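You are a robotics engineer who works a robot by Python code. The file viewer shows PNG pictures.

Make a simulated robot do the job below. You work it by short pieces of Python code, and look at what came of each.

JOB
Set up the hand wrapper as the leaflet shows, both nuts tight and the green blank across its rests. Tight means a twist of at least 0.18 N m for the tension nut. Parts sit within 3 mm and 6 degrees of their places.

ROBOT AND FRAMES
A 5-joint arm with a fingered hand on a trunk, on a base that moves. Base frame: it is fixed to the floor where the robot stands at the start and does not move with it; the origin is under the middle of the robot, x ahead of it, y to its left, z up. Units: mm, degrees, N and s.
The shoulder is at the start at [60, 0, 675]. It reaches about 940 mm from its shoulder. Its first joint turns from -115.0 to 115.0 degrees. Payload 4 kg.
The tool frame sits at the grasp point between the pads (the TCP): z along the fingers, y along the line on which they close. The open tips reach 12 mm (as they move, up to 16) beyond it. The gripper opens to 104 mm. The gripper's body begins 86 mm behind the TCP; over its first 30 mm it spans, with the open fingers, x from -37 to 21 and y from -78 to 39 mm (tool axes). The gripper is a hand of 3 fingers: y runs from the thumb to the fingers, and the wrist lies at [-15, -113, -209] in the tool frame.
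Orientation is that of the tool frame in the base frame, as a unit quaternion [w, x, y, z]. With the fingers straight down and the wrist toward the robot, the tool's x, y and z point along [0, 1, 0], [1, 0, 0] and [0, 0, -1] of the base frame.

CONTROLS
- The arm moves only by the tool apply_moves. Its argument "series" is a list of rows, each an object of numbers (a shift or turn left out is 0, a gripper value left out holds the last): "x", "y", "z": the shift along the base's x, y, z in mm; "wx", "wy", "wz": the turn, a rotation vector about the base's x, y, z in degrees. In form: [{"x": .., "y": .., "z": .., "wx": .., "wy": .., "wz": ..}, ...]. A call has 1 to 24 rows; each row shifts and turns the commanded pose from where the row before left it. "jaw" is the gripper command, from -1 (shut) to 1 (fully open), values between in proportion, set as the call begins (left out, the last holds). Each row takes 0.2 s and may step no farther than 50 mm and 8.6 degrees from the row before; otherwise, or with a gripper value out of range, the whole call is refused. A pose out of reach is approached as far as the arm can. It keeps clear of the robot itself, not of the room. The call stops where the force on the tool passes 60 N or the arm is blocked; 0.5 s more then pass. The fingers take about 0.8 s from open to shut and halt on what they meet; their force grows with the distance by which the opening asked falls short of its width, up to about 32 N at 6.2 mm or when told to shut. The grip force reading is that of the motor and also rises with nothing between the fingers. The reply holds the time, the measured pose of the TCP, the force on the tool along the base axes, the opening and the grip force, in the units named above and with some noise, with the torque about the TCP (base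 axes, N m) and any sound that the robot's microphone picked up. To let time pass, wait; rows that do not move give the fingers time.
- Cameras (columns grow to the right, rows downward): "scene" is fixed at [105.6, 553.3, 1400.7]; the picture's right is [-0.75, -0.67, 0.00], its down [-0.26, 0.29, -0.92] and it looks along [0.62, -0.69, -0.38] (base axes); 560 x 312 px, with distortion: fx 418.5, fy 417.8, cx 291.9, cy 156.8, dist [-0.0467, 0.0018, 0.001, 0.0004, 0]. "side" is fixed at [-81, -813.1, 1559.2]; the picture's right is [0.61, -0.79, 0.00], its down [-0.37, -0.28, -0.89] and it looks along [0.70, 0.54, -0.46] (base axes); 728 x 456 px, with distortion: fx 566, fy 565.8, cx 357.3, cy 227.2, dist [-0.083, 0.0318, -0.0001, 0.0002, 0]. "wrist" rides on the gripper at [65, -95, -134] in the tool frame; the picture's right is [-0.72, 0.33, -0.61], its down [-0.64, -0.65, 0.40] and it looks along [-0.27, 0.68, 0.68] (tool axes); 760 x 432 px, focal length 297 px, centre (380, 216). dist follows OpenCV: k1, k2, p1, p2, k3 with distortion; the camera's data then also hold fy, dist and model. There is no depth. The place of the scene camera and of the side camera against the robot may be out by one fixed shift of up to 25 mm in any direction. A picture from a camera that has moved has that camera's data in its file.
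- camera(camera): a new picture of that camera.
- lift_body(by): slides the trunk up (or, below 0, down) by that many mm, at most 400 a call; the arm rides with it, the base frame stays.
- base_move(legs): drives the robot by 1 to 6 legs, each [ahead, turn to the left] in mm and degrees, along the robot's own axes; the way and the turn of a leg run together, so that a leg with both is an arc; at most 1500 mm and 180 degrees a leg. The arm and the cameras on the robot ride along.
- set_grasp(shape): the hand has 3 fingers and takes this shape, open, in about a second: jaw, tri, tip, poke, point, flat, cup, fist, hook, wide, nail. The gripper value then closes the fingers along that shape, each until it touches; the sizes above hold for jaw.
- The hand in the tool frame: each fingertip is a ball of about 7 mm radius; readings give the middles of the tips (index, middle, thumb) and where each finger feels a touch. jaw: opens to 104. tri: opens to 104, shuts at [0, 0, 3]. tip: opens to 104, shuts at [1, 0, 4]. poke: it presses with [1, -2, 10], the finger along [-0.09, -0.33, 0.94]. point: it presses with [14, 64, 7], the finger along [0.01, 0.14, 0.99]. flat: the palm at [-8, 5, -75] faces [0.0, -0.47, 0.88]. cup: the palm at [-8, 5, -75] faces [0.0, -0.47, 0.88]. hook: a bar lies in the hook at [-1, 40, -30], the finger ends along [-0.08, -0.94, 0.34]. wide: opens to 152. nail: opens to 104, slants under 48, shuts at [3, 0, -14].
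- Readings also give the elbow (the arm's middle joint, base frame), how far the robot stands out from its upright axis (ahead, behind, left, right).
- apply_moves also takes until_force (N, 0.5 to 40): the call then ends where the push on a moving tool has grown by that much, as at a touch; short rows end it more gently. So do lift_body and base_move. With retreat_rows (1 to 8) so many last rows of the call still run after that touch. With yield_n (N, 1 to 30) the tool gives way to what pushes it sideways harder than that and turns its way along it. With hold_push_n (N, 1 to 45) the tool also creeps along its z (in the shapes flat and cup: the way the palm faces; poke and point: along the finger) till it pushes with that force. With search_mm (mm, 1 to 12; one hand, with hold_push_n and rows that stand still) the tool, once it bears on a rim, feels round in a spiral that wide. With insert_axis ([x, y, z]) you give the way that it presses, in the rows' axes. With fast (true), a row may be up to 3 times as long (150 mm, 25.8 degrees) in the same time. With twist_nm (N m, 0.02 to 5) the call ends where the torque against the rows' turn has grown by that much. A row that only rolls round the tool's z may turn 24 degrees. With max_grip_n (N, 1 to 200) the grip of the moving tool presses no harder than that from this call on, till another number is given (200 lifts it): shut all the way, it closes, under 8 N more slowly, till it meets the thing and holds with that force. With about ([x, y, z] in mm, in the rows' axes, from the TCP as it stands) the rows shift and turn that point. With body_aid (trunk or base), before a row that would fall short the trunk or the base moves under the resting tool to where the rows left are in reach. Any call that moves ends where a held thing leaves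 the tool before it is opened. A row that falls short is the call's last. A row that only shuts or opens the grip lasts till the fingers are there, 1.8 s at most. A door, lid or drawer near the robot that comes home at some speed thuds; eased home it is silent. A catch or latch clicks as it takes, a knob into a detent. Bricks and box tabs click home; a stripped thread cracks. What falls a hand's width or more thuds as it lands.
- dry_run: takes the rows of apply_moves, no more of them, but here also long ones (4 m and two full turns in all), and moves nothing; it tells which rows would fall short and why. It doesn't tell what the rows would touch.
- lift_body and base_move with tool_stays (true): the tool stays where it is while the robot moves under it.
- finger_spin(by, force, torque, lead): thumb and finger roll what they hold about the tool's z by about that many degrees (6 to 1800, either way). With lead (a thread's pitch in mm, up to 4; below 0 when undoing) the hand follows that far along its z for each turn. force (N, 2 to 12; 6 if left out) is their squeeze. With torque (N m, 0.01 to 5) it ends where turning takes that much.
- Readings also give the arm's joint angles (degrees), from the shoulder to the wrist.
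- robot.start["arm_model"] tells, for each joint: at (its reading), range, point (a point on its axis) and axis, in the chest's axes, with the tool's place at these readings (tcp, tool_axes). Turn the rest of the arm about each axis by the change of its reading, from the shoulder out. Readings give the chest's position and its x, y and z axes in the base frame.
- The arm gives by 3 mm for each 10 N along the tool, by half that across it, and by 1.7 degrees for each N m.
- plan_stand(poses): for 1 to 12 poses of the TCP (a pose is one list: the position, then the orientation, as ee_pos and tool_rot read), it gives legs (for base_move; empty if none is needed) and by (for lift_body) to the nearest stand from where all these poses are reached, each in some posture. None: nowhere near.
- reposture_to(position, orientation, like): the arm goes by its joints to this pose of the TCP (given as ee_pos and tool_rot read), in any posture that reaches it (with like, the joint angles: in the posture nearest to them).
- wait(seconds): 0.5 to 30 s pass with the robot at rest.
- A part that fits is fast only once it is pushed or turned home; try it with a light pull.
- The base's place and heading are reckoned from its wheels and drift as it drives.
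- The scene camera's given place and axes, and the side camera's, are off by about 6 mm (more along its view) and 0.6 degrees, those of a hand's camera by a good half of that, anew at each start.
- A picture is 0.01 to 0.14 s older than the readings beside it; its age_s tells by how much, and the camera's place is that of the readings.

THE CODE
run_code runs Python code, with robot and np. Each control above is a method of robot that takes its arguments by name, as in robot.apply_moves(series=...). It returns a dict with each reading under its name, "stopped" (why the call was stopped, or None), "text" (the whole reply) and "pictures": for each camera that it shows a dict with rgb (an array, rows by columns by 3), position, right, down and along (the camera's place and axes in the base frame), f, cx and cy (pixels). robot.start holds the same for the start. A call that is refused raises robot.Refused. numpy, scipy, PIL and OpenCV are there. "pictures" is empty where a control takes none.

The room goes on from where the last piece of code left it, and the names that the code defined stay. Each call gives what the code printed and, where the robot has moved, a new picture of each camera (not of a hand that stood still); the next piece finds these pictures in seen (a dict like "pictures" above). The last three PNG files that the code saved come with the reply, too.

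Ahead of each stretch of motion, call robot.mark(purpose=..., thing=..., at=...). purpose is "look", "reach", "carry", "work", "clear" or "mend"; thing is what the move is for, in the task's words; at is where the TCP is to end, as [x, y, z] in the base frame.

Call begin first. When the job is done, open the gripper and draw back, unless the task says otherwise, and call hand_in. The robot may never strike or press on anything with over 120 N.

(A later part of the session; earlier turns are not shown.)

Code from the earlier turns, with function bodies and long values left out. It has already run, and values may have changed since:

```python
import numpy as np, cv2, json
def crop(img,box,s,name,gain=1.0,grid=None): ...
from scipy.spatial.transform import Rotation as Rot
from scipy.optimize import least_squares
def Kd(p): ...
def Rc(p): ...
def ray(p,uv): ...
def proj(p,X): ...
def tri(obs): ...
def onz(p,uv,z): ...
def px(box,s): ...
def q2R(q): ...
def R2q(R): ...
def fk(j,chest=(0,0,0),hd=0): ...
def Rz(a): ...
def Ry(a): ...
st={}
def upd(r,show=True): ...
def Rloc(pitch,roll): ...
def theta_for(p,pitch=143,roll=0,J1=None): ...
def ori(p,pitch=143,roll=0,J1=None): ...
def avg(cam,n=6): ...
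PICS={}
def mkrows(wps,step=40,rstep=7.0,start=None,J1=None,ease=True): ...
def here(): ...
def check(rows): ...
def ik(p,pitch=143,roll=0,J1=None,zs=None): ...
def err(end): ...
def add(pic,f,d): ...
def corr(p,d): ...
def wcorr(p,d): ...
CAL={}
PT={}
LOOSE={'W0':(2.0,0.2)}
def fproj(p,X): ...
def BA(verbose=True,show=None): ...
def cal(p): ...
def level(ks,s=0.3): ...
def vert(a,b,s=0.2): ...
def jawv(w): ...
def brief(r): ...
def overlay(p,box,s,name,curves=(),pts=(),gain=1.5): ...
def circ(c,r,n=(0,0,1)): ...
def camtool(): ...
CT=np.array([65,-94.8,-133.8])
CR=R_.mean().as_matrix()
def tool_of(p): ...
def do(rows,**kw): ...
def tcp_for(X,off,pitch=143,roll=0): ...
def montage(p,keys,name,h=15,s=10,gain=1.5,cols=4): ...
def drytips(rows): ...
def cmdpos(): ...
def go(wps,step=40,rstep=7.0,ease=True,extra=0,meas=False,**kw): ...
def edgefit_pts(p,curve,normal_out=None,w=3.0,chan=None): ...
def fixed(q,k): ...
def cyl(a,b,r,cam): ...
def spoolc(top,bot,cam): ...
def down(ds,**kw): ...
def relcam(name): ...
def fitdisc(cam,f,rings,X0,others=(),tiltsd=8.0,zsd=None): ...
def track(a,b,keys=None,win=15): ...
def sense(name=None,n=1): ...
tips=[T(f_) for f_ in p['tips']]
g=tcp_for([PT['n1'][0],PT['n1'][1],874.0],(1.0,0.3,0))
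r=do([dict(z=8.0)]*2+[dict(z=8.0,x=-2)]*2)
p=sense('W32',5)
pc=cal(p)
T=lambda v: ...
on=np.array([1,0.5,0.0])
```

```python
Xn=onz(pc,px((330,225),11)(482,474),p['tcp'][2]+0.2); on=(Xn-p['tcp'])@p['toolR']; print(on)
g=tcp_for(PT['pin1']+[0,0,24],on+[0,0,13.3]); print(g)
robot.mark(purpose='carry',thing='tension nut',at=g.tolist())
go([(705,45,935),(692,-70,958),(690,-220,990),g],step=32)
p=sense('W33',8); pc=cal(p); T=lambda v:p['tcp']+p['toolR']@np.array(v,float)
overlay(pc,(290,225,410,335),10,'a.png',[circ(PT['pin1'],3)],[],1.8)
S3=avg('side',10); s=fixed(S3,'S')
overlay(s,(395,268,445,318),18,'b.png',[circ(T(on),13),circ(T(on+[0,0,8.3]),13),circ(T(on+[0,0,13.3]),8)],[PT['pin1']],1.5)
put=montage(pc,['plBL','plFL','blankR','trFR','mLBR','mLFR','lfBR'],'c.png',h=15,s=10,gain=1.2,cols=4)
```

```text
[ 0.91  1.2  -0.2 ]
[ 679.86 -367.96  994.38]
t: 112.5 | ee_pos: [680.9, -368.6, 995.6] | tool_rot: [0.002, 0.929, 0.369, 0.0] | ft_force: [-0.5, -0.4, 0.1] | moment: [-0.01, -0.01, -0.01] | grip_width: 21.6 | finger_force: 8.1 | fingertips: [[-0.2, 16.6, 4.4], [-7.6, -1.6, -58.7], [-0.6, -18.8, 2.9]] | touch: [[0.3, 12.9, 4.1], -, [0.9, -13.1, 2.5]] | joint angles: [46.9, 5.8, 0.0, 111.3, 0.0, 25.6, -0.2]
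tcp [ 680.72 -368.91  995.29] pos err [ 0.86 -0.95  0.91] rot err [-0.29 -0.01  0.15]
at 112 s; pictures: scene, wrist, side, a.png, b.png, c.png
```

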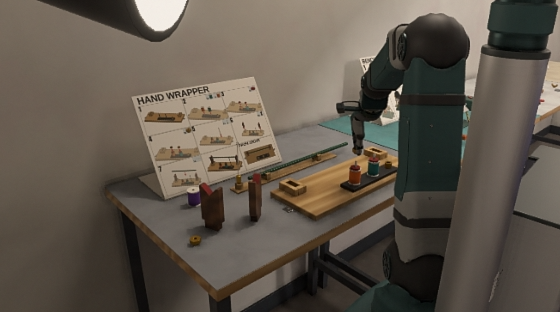

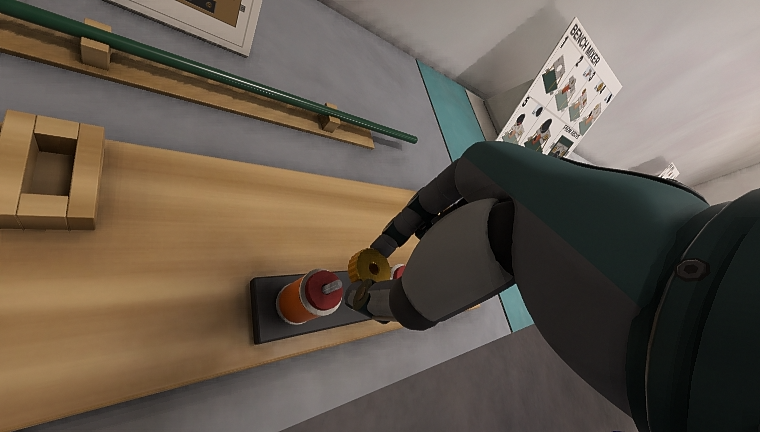

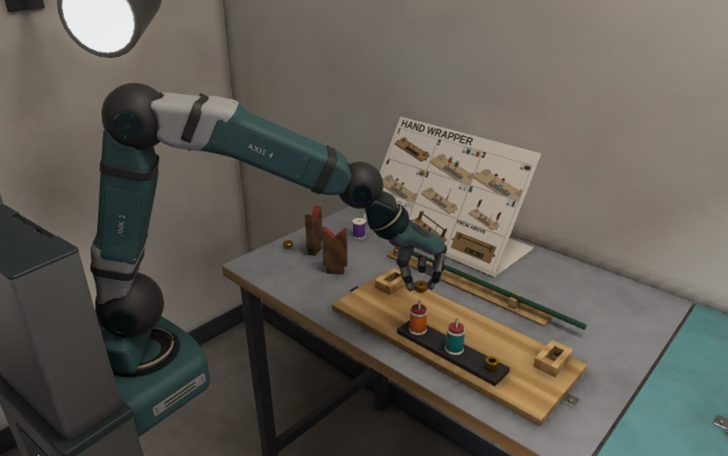

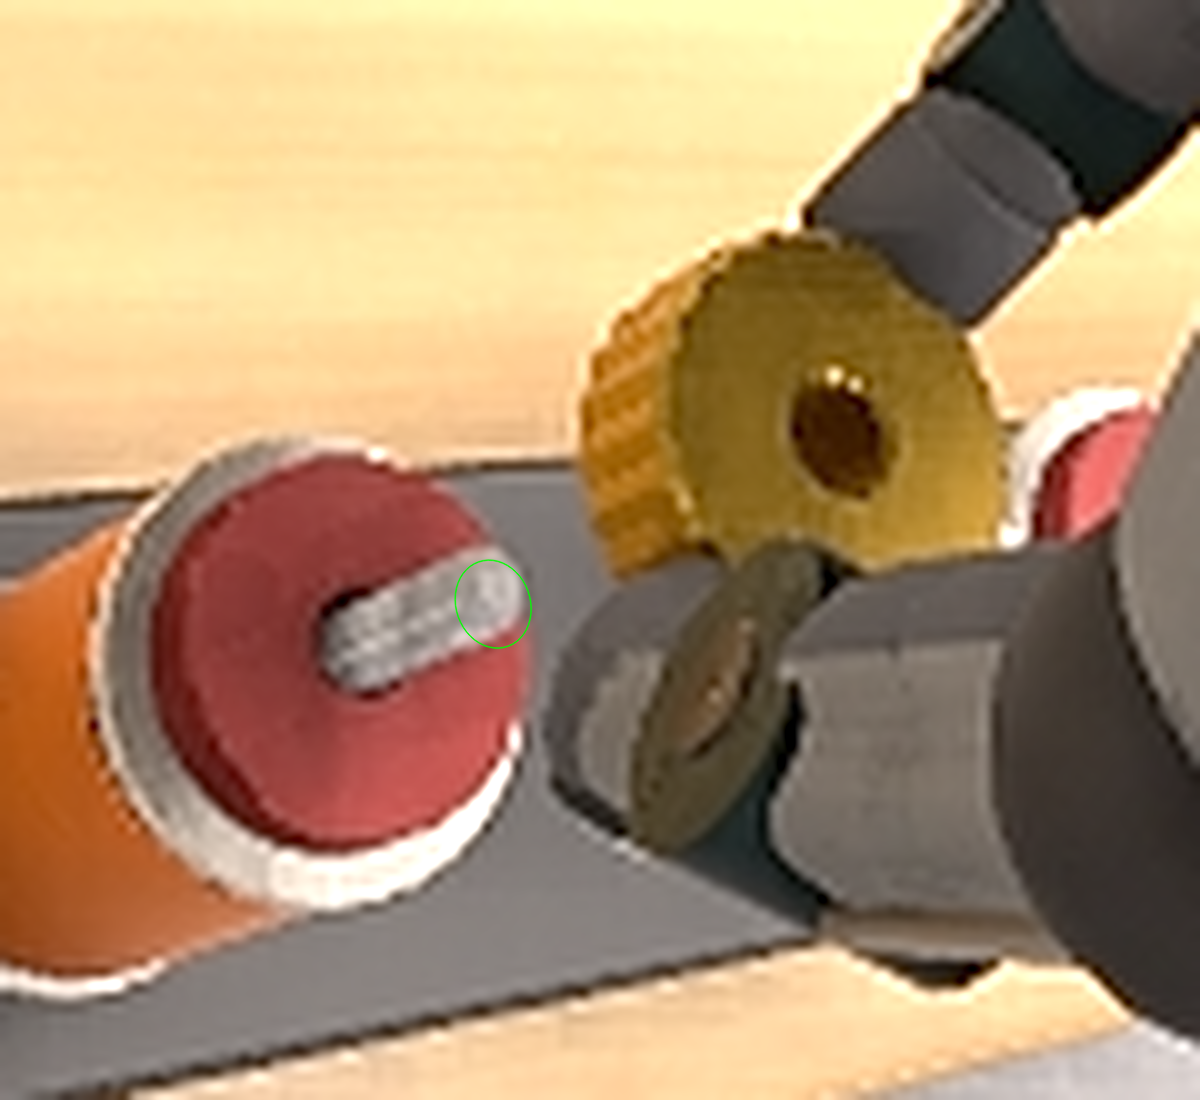

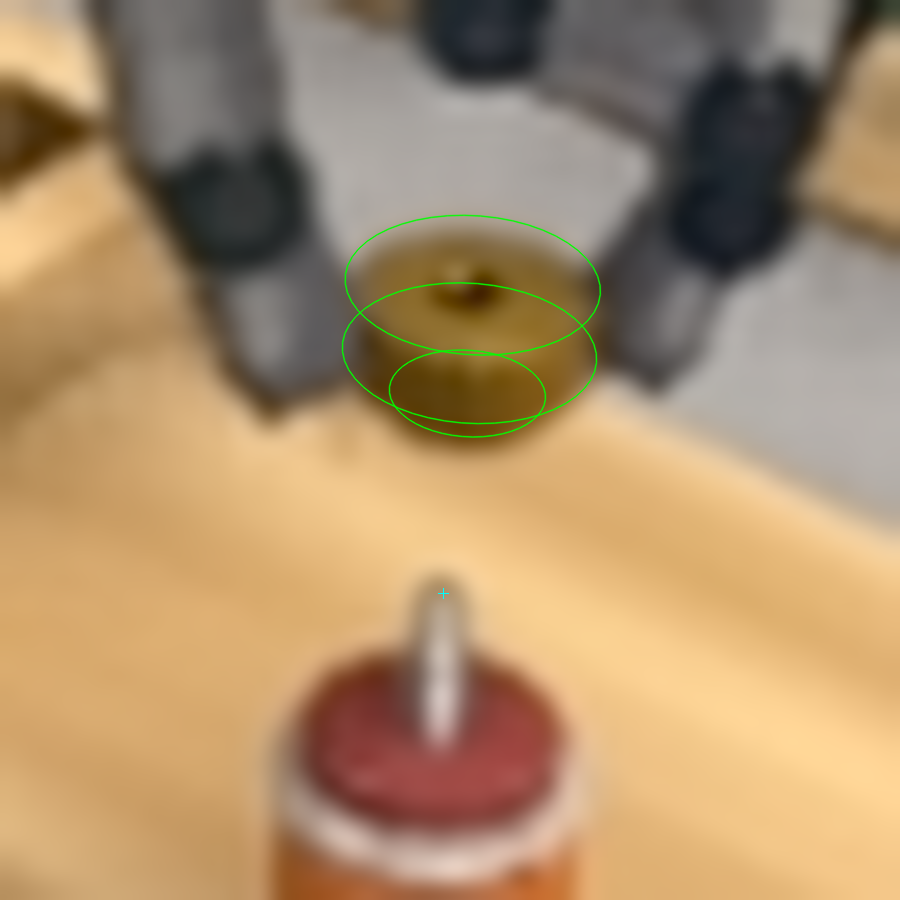

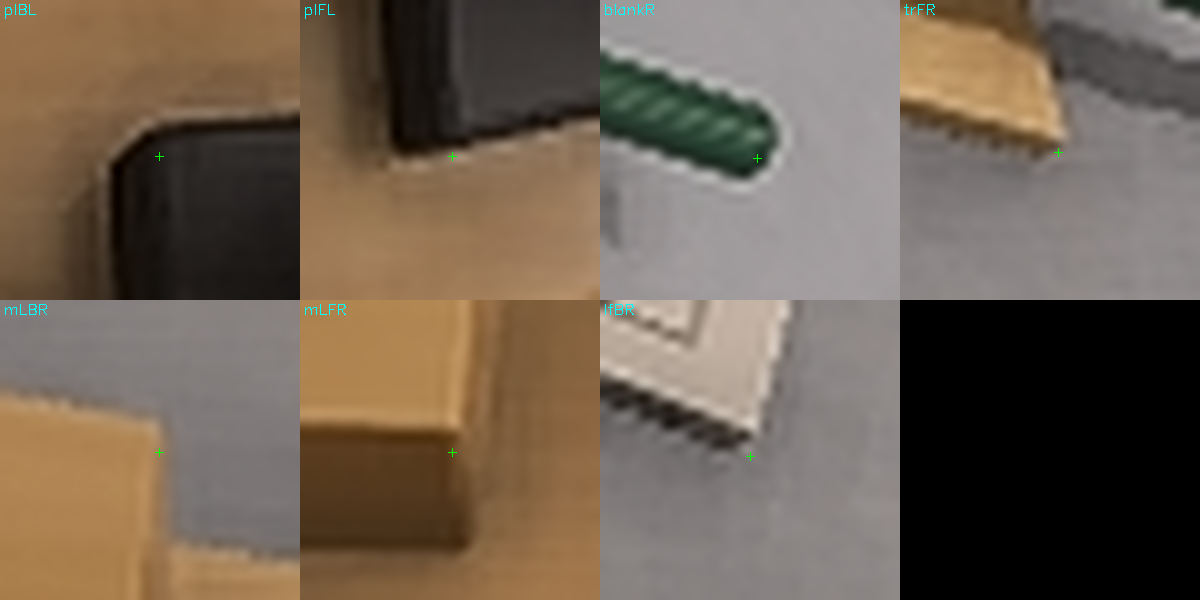

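```python
f=px((290,225),10)
put('W33',plBL=(160,136),plFL=(455,137),blankR=(762,145),trFR=(1066,139),mLBR=(160,426),mLFR=(460,431),lfBR=(755,437)); add('W33',f,dict(pin1=(490,590)))
LOOSE['W33']=(0.8,0.25); BA(show=['W33','pin1'])
# reference: the free-standing nut
f31=px((320,210),7)
ref=[(13,0,[(340,266),(400,290),(455,345),(488,420),(485,510),(440,560),(250,400),(262,330),(265,470)]),(13,8.5,[(225,325),(190,400),(188,450),(215,530),(270,578)]),(3.4,0,[(342,410),(375,378),(405,420),(385,455)])]
_=fitdisc(cal(PICS['W31']),f31,ref,PT['n1'],zsd=0.3)
rings=[(13,0,[(740,243),(800,229),(860,250),(965,335),(995,410),(1005,480),(1000,530),(690,320),(670,400),(680,490)]),(13,8.5,[(625,320),(590,375),(580,440),(590,520),(612,575)]),(3.4,0,[(790,425),(835,378),(885,430),(860,497)])]
cn,ax=fitdisc(CAL['W33'],f,rings,T(on),[(CAL['S'],px((395,268),18)(467,290))],zsd=0.7)
d=PT['pin1']-(cn-13.3*ax); print(cn,ax,ax@st['R'],'delta',d)
overlay(fixed(p,'W33'),(330,225,420,315),11,'a.png',[circ(cn,13,ax),circ(cn,3.4,ax),circ(cn-8.5*ax,13,ax),circ(PT['pin1'],3)],[],2.0)
print(cmdpos(),st['p'])
```

```text
shift [-0.28  1.71 11.56] S [ 0.53  1.56  2.63 -0.02 -0.24  0.4 ] C [-0.24 -2.06 -6.51 -0.01  0.38 -0.41]
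wrist [-0.57  0.82 -3.75 -0.22 -0.03 -0.26 -0.46 -0.58] sd [1.52 1.43 1.85 0.1  0.09 0.08] cost 72.23628897908674
W33 [-0.09 -0.1   0.    0.08  0.29 -0.  ]
pin1 [ 681.33 -368.25  957.24] sd [1.11 1.09 2.35] {}
mortR [ 757.9  -609.75  899.48] sd [1.58 1.48 2.48] {'S': [-0.0, 1.3]}
fit [744.49  86.29 873.54   1.13   1.14] sd [0.32 0.18 0.4  1.49 1.06] rms 1.1157587053061804
fit [ 680.75 -369.14  995.44    1.22   -2.98] sd [0.17 0.28 0.33 0.68 1.84] rms 0.9949197895201977
[ 680.75 -369.14  995.44] [-0.05 -0.02  1.  ] [-0.06 -0.02 -1.  ] delta [ -0.11   0.6  -24.92]
[ 679.98 -368.36  994.66] [ 680.72 -368.91  995.29]
at 112 s; pictures: scene, wrist, side, a.png
```

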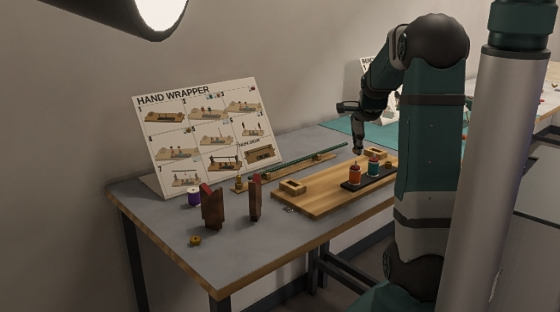

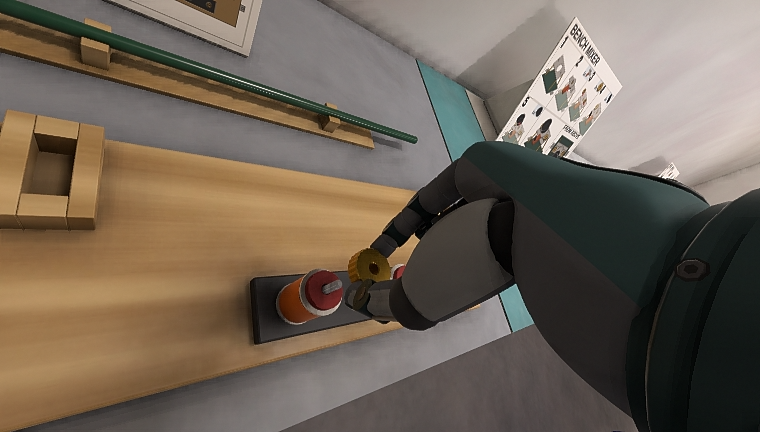

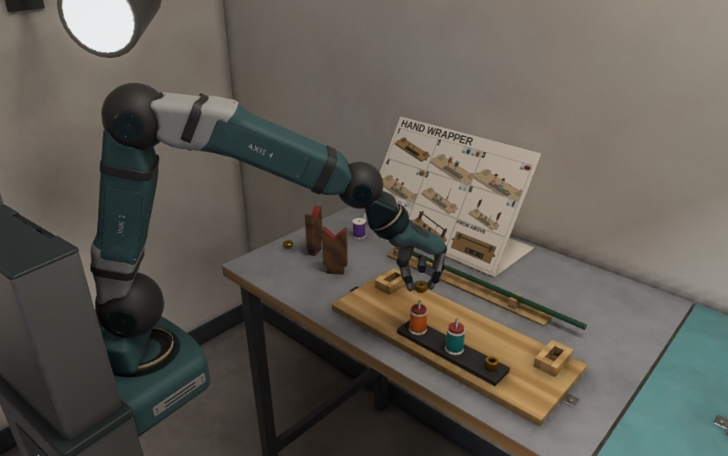

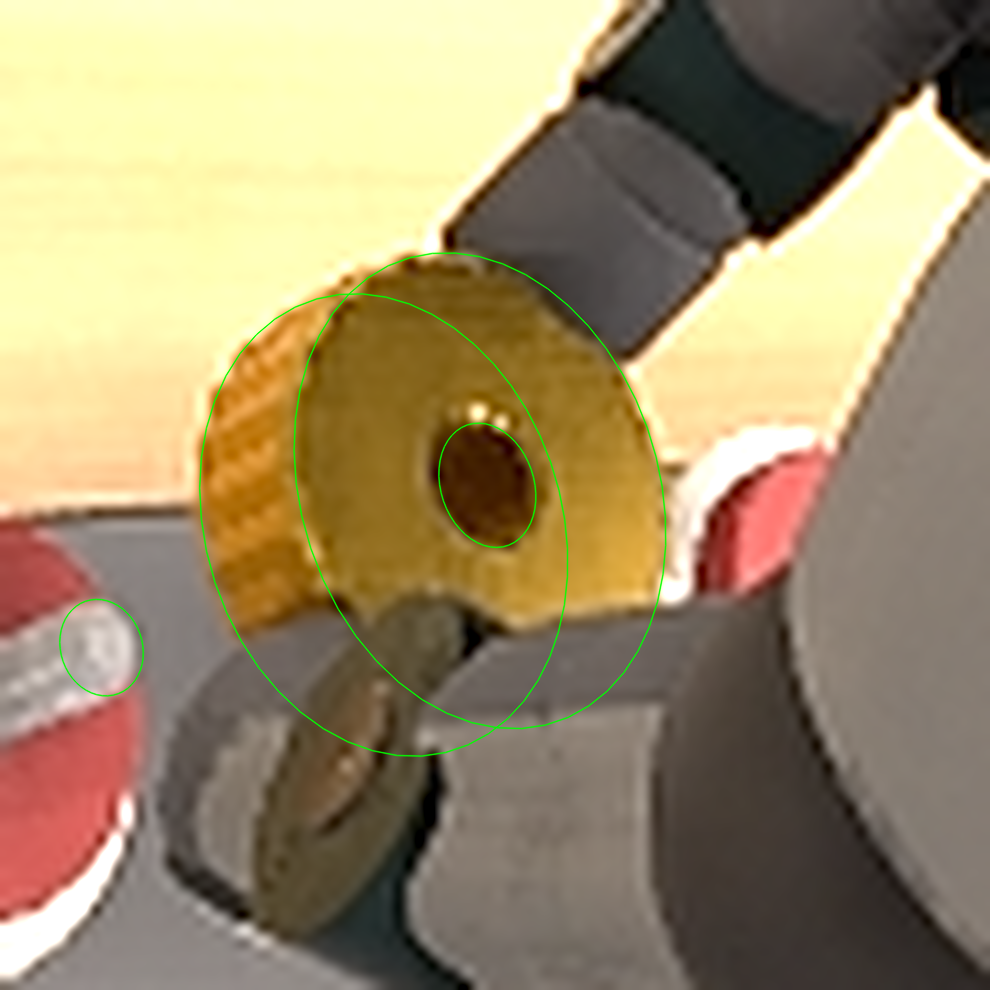

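```python
ax2=ax+np.array([0,0,1.0])*0.6; ax2/=np.linalg.norm(ax2)
nb=cn-13.3*ax2; d=PT['pin1']-nb; print(d)
c33=CAL['W33']; nb_c=(nb-c33['position'])@Rc(c33); nt_c=(cn-c33['position'])@Rc(c33)
tg=st['p']+d+[0,-0.2,3]
robot.mark(purpose='carry',thing='tension nut',at=[tg[0],tg[1],tg[2]-5])
r=go([tg+[0,0,8],tg],step=7,meas=True)
p=sense('W34',8); LOOSE['W34']=(0.8,0.25)
track('W33','W34',['plBL','plFL','blankR','trFR','mLBR','mLFR','lfBR'])
BA(show=['W34'])
c=CAL['W34']; NB=c['position']+Rc(c)@nb_c; NT=c['position']+Rc(c)@nt_c; print('nut bottom - pin',NB-PT['pin1'])
S3=avg('side',10); s=fixed(S3,'S')
overlay(s,(400,278,440,318),20,'b.png',[circ(NT,13),circ(NB,8)]+cyl(PT['pin1'],PT['pin1']-[0,0,17],3,s),[NT],1.5)
overlay(fixed(p,'W34'),(300,225,410,325),9,'a.png',[circ(NT,13),circ(PT['pin1']-[0,0,17],3)]+cyl(PT['pin1'],PT['pin1']-[0,0,17],3,c),[],1.8)
```

```text
[  0.14   0.71 -24.91]
t: 113.9 | ee_pos: [680.5, -368.0, 974.1] | tool_rot: [0.0, 0.93, 0.368, -0.001] | ft_force: [-0.2, -0.8, 0.0] | moment: [-0.01, 0.05, -0.01] | grip_width: 21.6 | finger_force: 8.1 | fingertips: [[-0.2, 16.6, 4.4], [-7.6, -1.6, -58.7], [-0.6, -18.8, 2.9]] | touch: [[-0.1, 12.7, 4.4], -, [0.6, -13.1, 2.6]] | joint angles: [46.9, 7.3, 0.0, 113.2, 0.0, 22.7, -0.2]
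tcp [ 679.56 -367.56  973.9 ] pos err [-1.31  0.84  0.52] rot err [-0.06  0.22  0.09]
blankR [-0.25  1.06] 1 4.1
plFL [-0.3   1.81] 1 6.2
plBL [-0.39  1.22] 1 3.1
mLBR [-0.14  1.11] 1 1.8
mLFR [-0.7   1.24] 1 2.9
lfBR [-0.14  1.23] 1 3.7
trFR [-0.64  0.96] 1 3.2
shift [-0.31  1.73 11.56] S [ 0.52  1.58  2.65 -0.02 -0.24  0.4 ] C [-0.24 -2.09 -6.47 -0.01  0.38 -0.41]
wrist [-0.55  0.83 -3.71 -0.23 -0.03 -0.26 -0.46 -0.58] sd [1.52 1.42 1.85 0.1  0.09 0.08] cost 73.32695729123404
W34 [ 0.   -0.01 -0.29 -0.04  0.1   0.05]
mortR [ 757.89 -609.77  899.47] sd [1.57 1.48 2.48] {'S': [-0.0, 1.3]}
nut bottom - pin [-0.68  0.49  3.52]
at 114 s; pictures: scene, wrist, side, b.png, a.png
```

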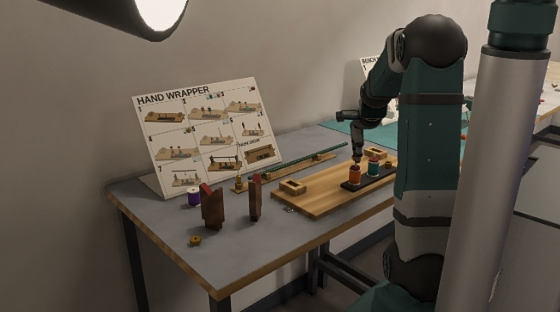

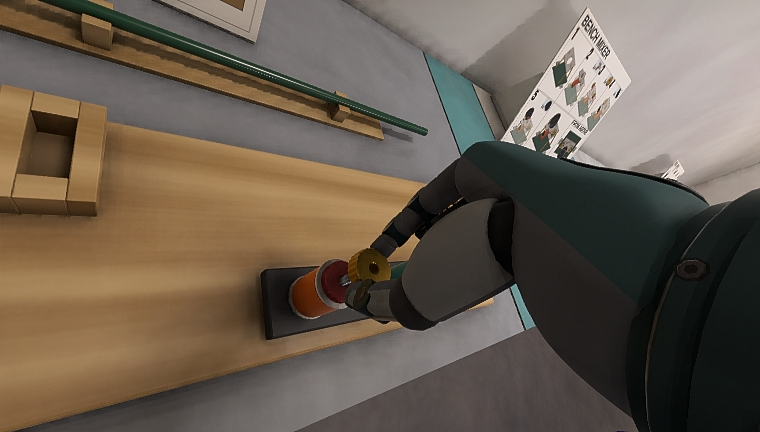

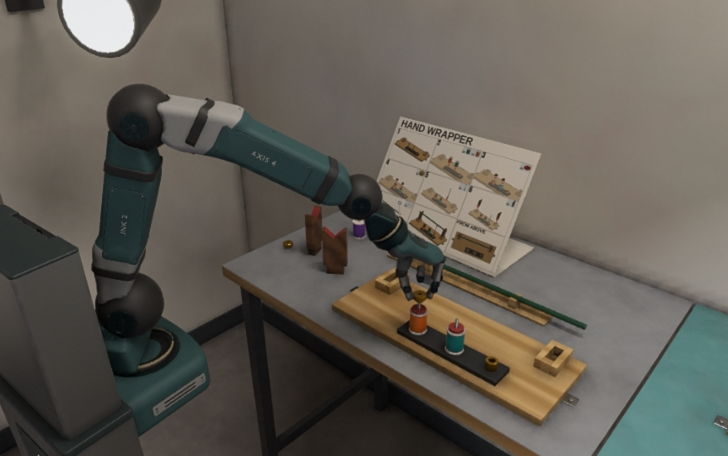

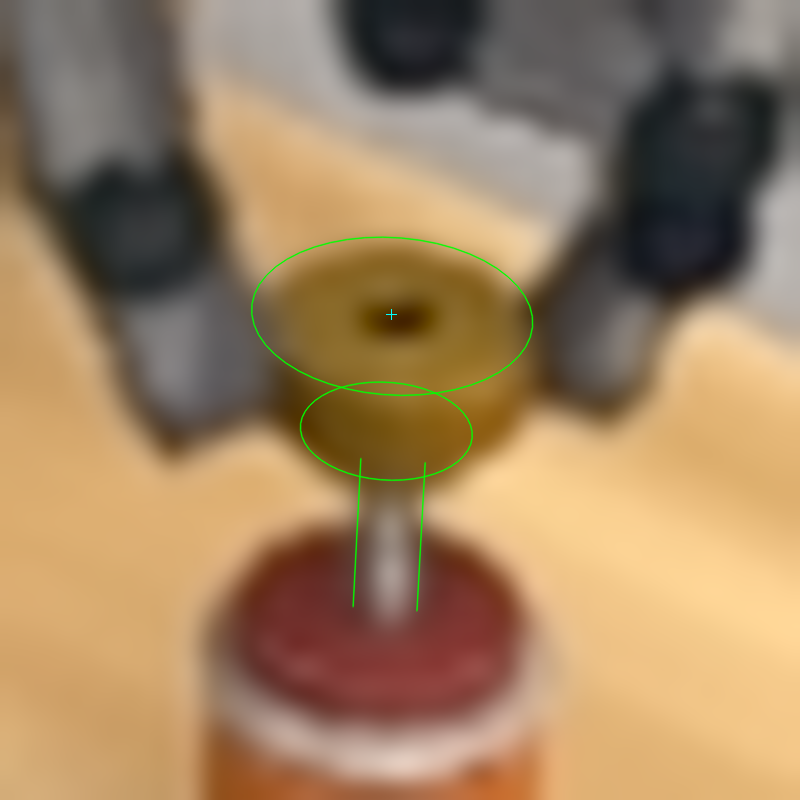

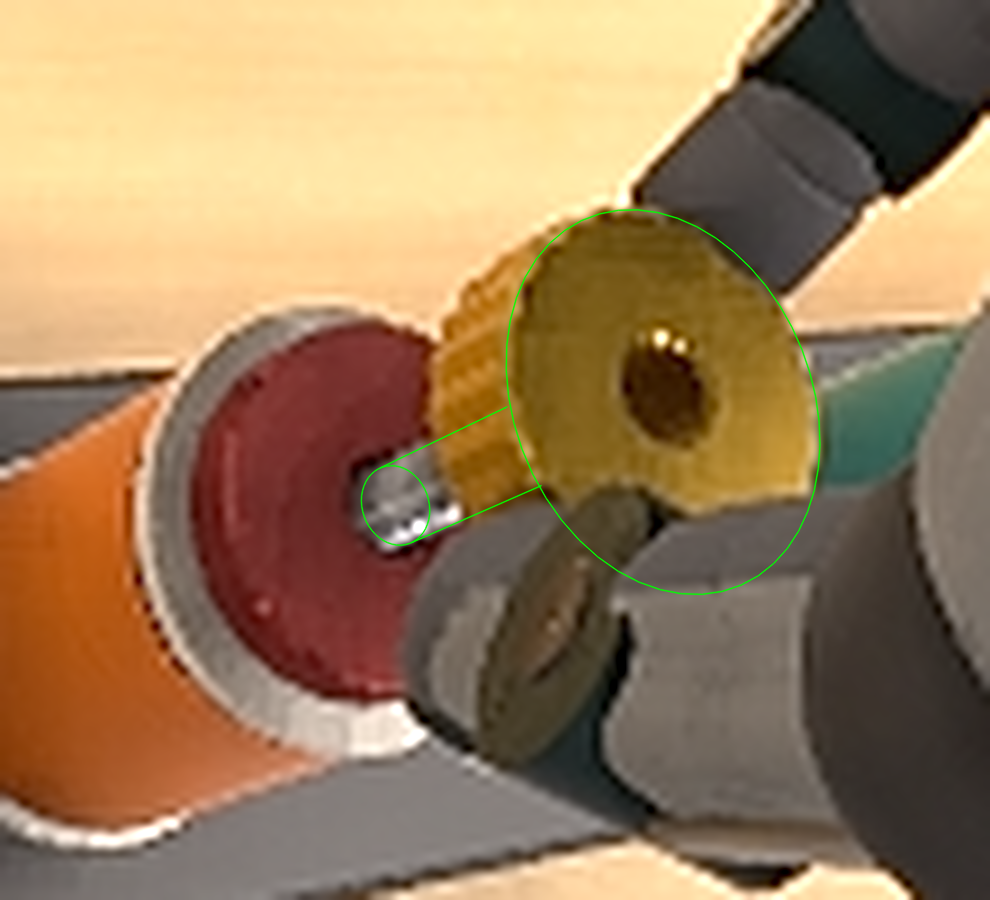

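```python
z0=st['p'][2]-0.3-3.5; print('bottom at pin top when tcp z=',z0)
r=do([dict(x=0.5,y=-0.25,z=-0.8)]+[dict(z=-0.8)]*8+[dict(z=-1.2)]*10,until_force=2)
p=sense('W35',6); LOOSE['W35']=(0.8,0.25)
crop(p['f32'],(300,225,410,325),9,'a.png',1.8)
S3=avg('side',8); crop(S3['f32'],(400,278,440,318),20,'b.png',1.6)
```

```text
bottom at pin top when tcp z= 970.0975704553562
t: 117.8 | ee_pos: [679.8, -367.1, 957.8] | tool_rot: [-0.001, 0.93, 0.368, -0.001] | ft_force: [0.3, 1.1, -1.0] | moment: [0.0, 0.02, -0.04] | grip_width: 21.5 | finger_force: 8.1 | fingertips: [[-0.2, 16.6, 4.4], [-7.6, -1.6, -58.7], [-0.6, -18.8, 2.9]] | touch: [[0.4, 13.1, 3.7], -, [0.4, -13.6, 3.4]] | joint angles: [46.8, 8.4, 0.0, 114.4, 0.0, 20.3, -0.2] | stopped in row 17: the force on the tool changed by as much as was asked; the commanded pose now lies on the row's line, as far along as the tool got
tcp [ 679.77 -367.33  958.19]
at 118 s; pictures: scene, wrist, side, a.png, b.png
```

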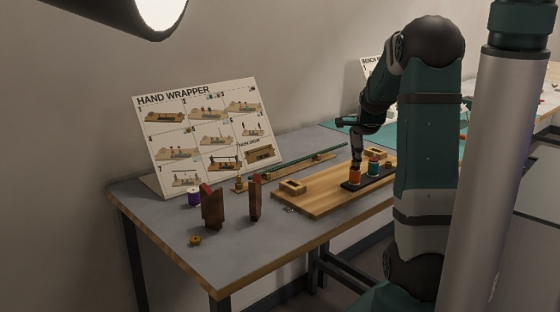

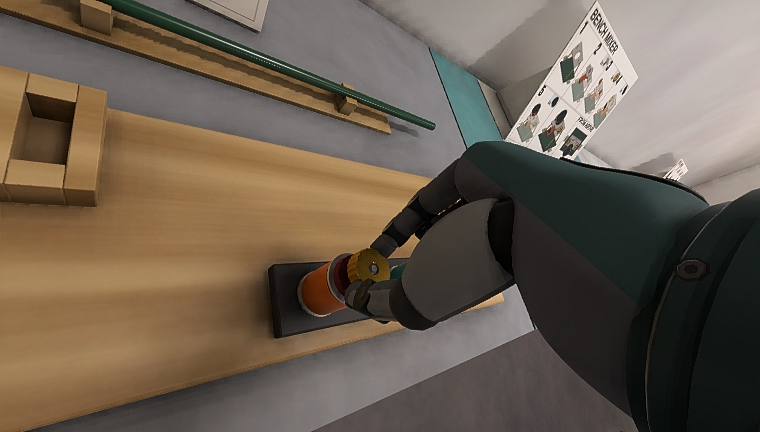

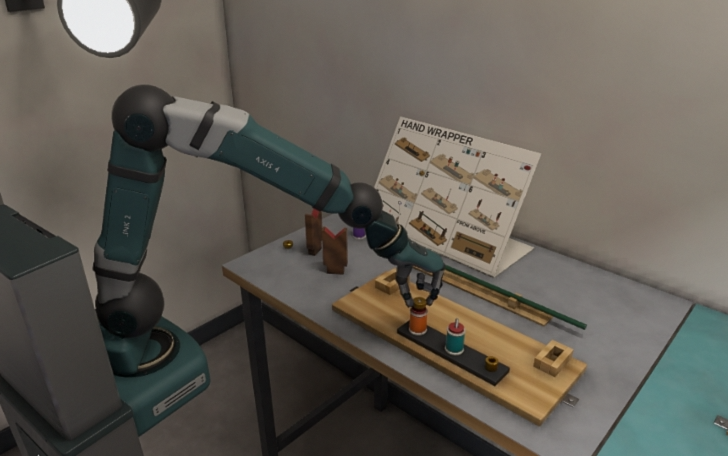

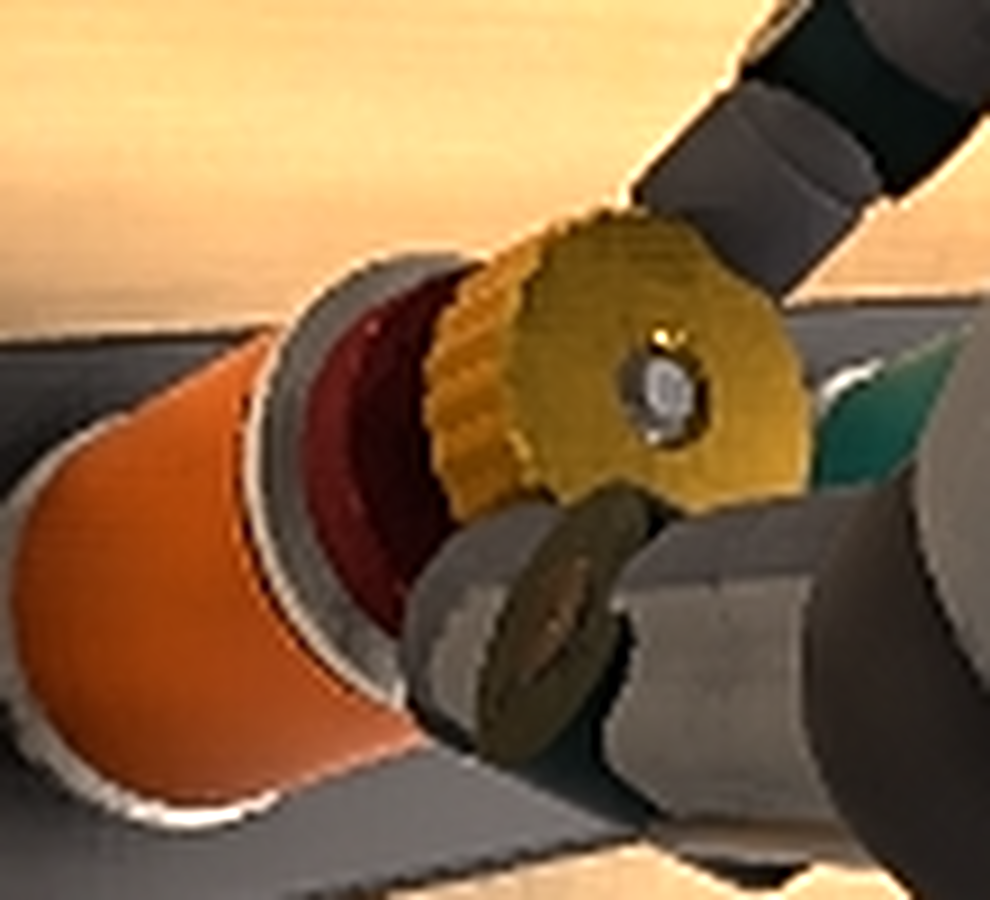

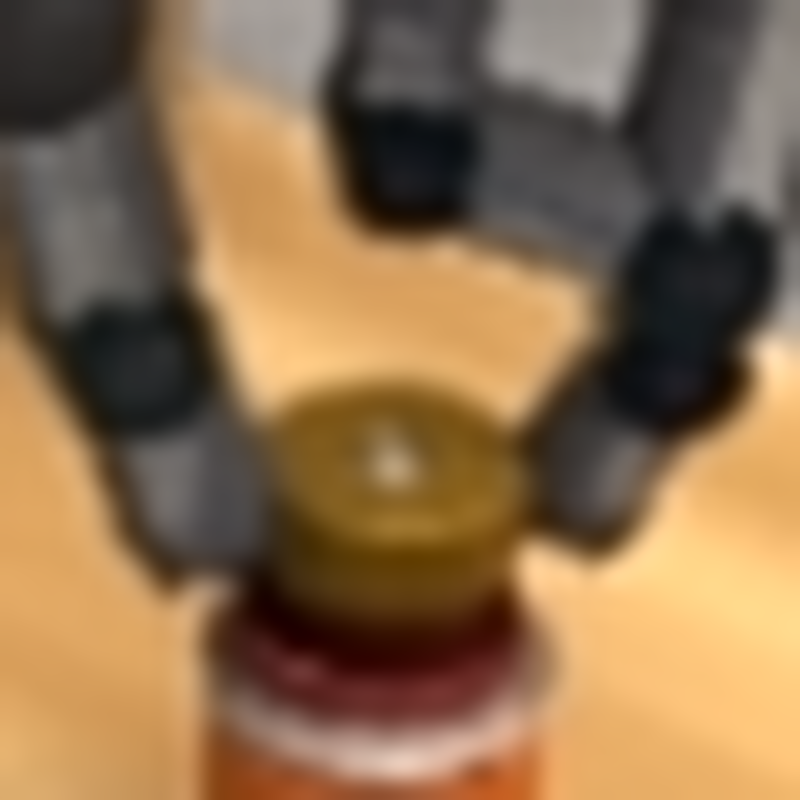

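```python
robot.mark(purpose='work',thing='tension nut',at=[680,-367.5,954])
r=robot.finger_spin(by=360,force=6,torque=0.1,lead=2.0); upd(r,False); brief(r)
p=sense('W36',6); print(st['p'])
crop(p['f32'],(300,225,410,325),9,'a.png',1.8)
S4=avg('side',8); crop(S4['f32'],(400,278,440,318),20,'b.png',1.6)
```

```text
t: 138.3 | ee_pos: [680.3, -367.0, 956.8] | tool_rot: [0.0, 0.93, 0.368, -0.001] | ft_force: [-0.6, -0.4, 0.6] | moment: [0.05, -0.01, -0.02] | grip_width: 25.8 | finger_force: 0.1 | fingertips: [[7.2, 20.5, 4.3], [-7.6, -2.7, -52.4], [-7.2, -21.0, 2.5]] | joint angles: [46.9, 8.5, 0.0, 114.6, 0.0, 20.0, -0.2] | fingers rolled: 359.0 | strokes: 10
[ 679.6  -367.75  957.34]
at 138 s; pictures: scene, wrist, side, a.png, b.png
```

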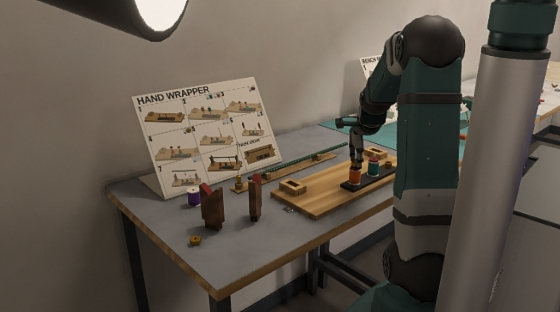

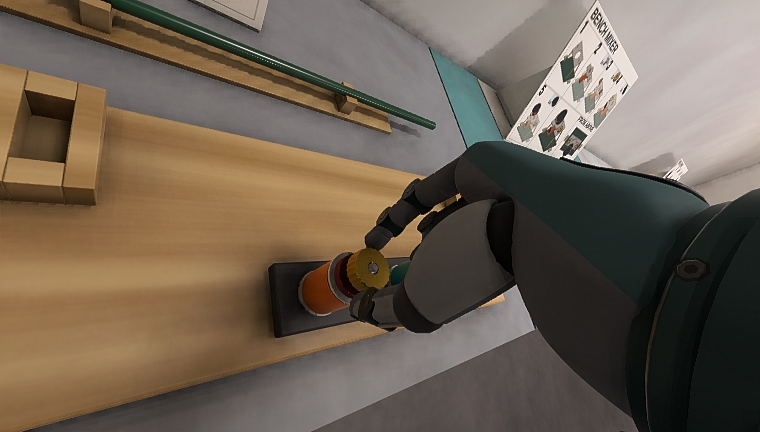

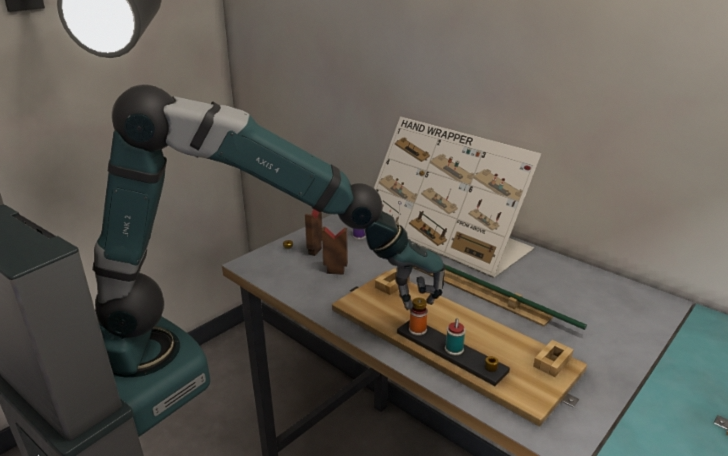

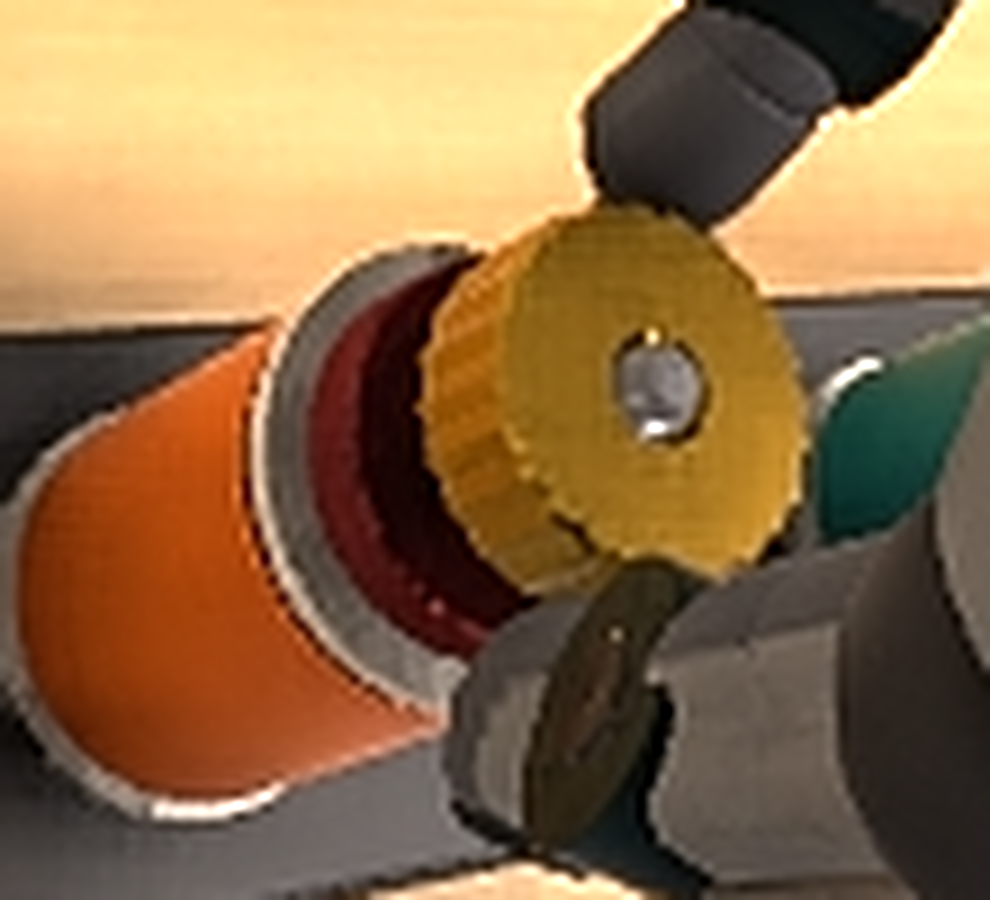

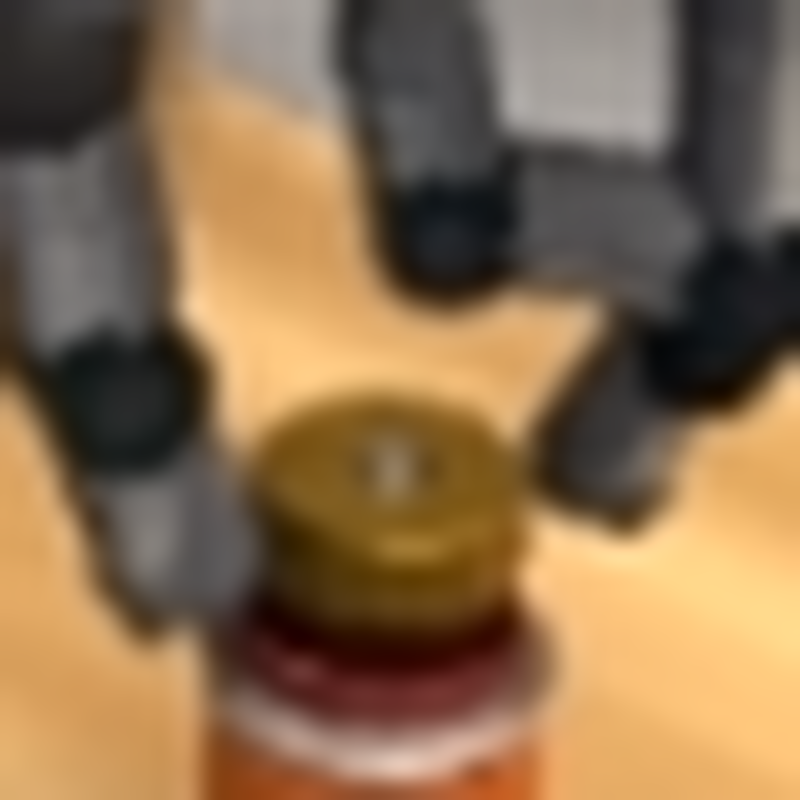

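```python
print(cmdpos())
r=robot.finger_spin(by=1080,force=8,torque=0.12,lead=1.2); upd(r,False); brief(r)
p=sense('W37',6); print(st['p'],cmdpos())
crop(p['f32'],(300,225,410,325),9,'a.png',1.8)
S4=avg('side',8); crop(S4['f32'],(400,278,440,318),20,'b.png',1.6)
```

```text
[ 680.66 -366.58  955.66]
t: 188.5 | ee_pos: [681.3, -367.1, 952.9] | tool_rot: [0.0, 0.93, 0.368, -0.001] | ft_force: [0.0, -1.2, 0.2] | mean force: [0.53, -0.75, 0.09] | moment: [0.03, -0.04, -0.01] | grip_width: 21.0 | finger_force: 8.6 | fingertips: [[-0.1, 15.5, 3.9], [-8.7, -1.9, -57.8], [-0.2, -19.5, 3.4]] | touch: [[0.0, 12.0, 4.3], -, [-0.5, -12.5, 2.9]] | joint angles: [46.8, 8.9, 0.0, 114.7, 0.0, 19.5, -0.1] | fingers rolled: 791.0 | strokes: 21 | stopped: the wrist has no room to roll
[ 680.37 -367.34  952.34] [ 681.22 -366.92  953.56]
at 189 s; pictures: scene, wrist, side, a.png, b.png
```

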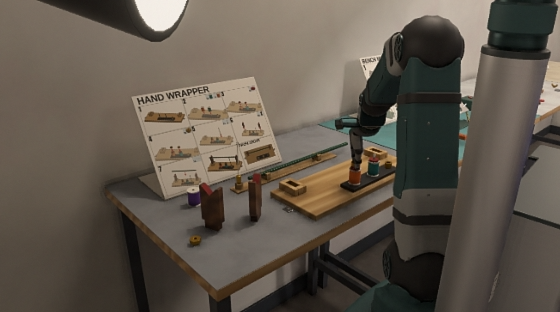

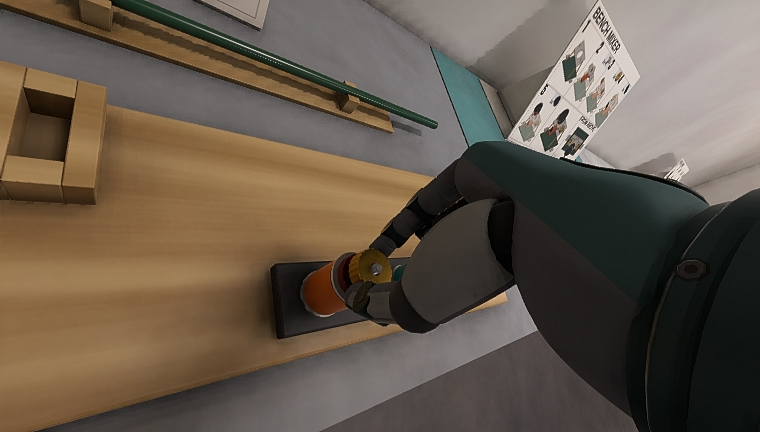

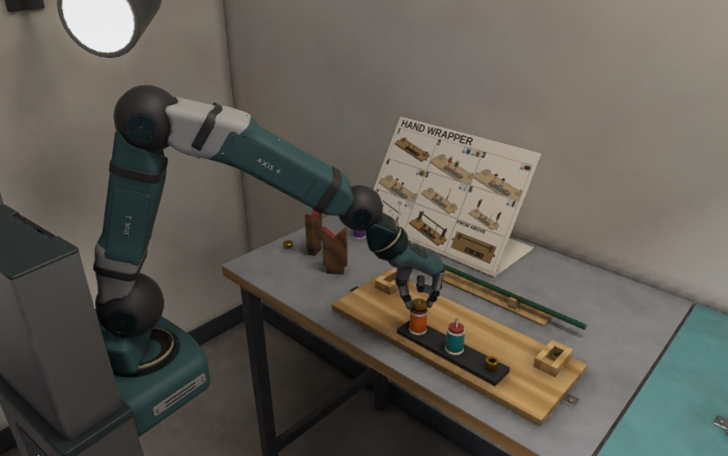

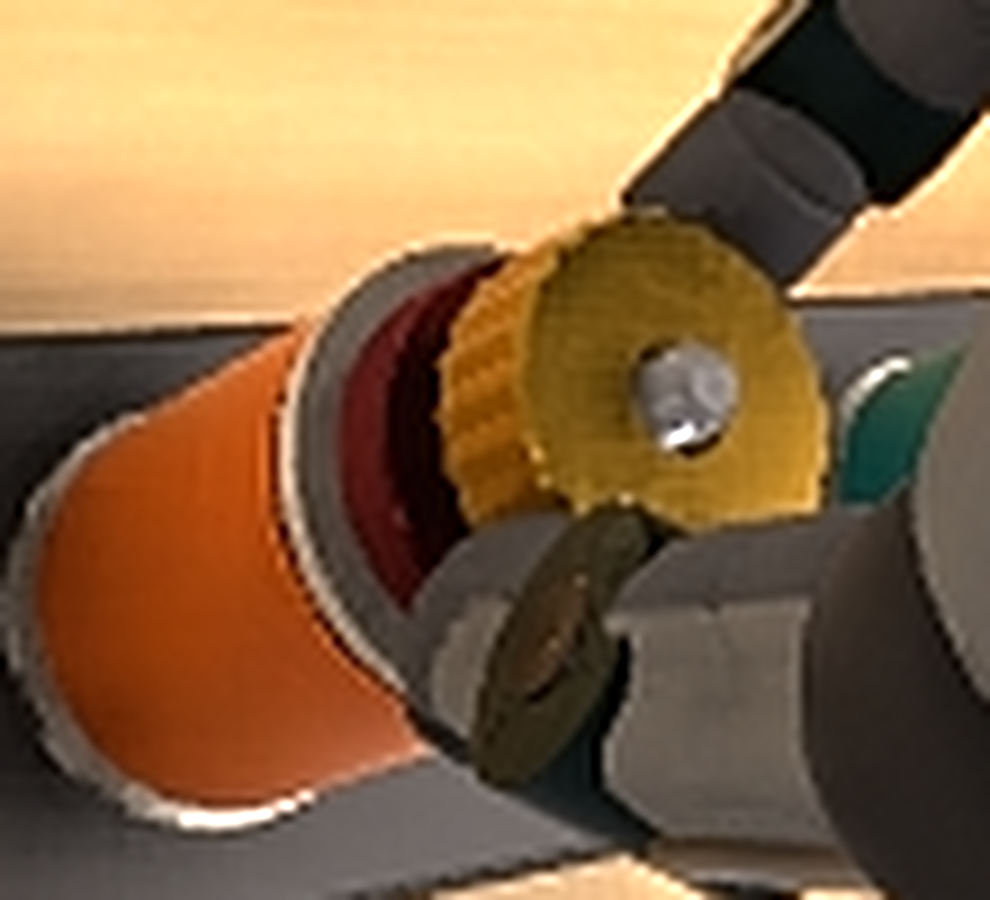

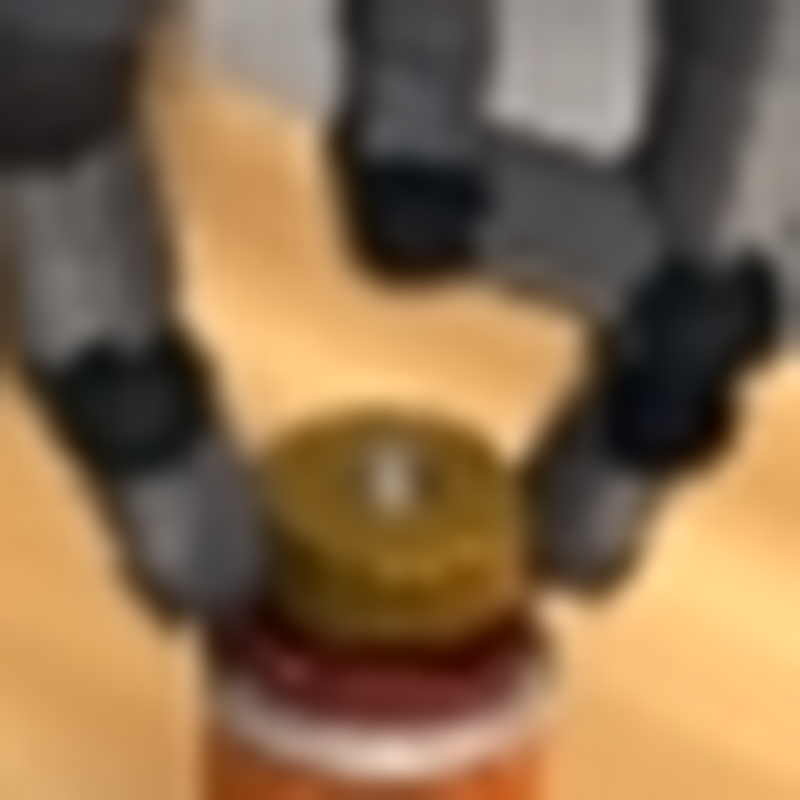

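```python
LOOSE['W37']=(0.8,0.25)
for k in ('W35','W36','W37'):
    LOOSE[k]=(0.8,0.25); track('W34',k,['plBL','plFL','blankR','trFR','mLBR','mLFR','lfBR'])
BA(show=['W35','W36','W37'])
def ringz(cam,f,pts,rad,xy,z0):
    def res(x):
        return [np.linalg.norm(onz(cam,f(*q),x[0])[:2]-xy)-rad for q in pts]
    s_=least_squares(res,[z0]); return round(s_.x[0],2),np.round(res(s_.x),2)
f=px((300,225),9); xy=PT['pin1'][:2]
print('W35 nut',ringz(CAL['W35'],f,[(520,370),(535,460),(790,350),(812,440)],13,xy,957))
print('W36 nut',ringz(CAL['W36'],f,[(503,360),(520,460),(785,330),(808,430)],13,xy,957))
print('W37 nut',ringz(CAL['W37'],f,[(522,370),(540,465),(808,350),(828,440)],13,xy,957))
print('W37 washer top',ringz(CAL['W37'],f,[(388,440),(400,510),(410,345)],14,xy,940))
print('W37 washer bottom',ringz(CAL['W37'],f,[(340,440),(360,530),(370,340)],14,xy,935))
print('W37 spool top',ringz(CAL['W37'],f,[(297,430),(320,560),(330,330)],17.2,xy,935))
P1=PT['pin1']
overlay(fixed(PICS['W37'],'W37'),(320,235,410,315),12,'a.png',[circ([*xy,955],13),circ([*xy,946.5],13),circ([*xy,940],14),circ([*xy,935],17.2),circ(P1,2.5)],[],1.8)
```

```text
blankR [-0.15  0.41] 1 4.5
plFL [-0.79  1.16] 1 4.3
plBL [-0.66  0.77] 1 3.3
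mLBR [-0.45  0.25] 1 1.2
mLFR [-0.74  0.52] 1 2.5
lfBR [-0.07 -0.04] 1 3.8
trFR [-0.14  0.44] 1 4.2
blankR [ 0.14 -0.17] 1 4.4
plFL [0.12 0.8 ] 1 6.6
plBL [-0.11  0.26] 1 4.2
mLBR [-0.44 -0.08] 1 1.2
mLFR [-0.38  0.27] 1 2.9
lfBR [ 0.   -0.41] 1 4.1
trFR [ 0.16 -0.11] 1 4.3
blankR [-0.46  0.84] 1 3.1
plFL [-1.57  1.88] 1 4.2
plBL [-1.48  1.59] 1 3.2
mLBR [-0.99  1.92] 1 1.7
mLFR [-1.18  2.02] 1 2.9
lfBR [-0.52  0.91] 1 4.2
trFR [-0.74  0.88] 1 4.3
shift [-0.2   1.77 11.45] S [ 0.49  1.81  2.67 -0.01 -0.23  0.4 ] C [-0.34 -2.3  -6.66 -0.02  0.39 -0.4 ]
wrist [-0.49  0.66 -3.56 -0.24 -0.05 -0.27 -0.48 -0.58] sd [1.51 1.41 1.84 0.1  0.09 0.08] cost 79.68457756312117
W35 [ 0.39 -0.16 -0.24 -0.1   0.12  0.09]
W36 [ 0.29 -0.16 -0.67 -0.01  0.09  0.01]
W37 [ 0.53 -0.47  0.64 -0.06  0.07  0.07]
mortR [ 757.93 -609.77  899.33] sd [1.57 1.48 2.47] {'S': [-0.1, 1.3]}
W35 nut (np.float64(958.2), array([-1.24, -0.63, -1.04, -0.45]))
W36 nut (np.float64(956.41), array([-0.53,  0.02, -0.21, -0.17]))
W37 nut (np.float64(954.46), array([-0.49, -0.2 , -0.33, -0.21]))
W37 washer top (np.float64(940.9), array([ 0.03,  0.24, -0.46]))
W37 washer bottom (np.float64(935.08), array([ 0.19, -0.27,  0.26]))
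W37 spool top (np.float64(934.66), array([ 0.1 ,  0.02, -0.22]))
at 189 s; pictures: a.png
```

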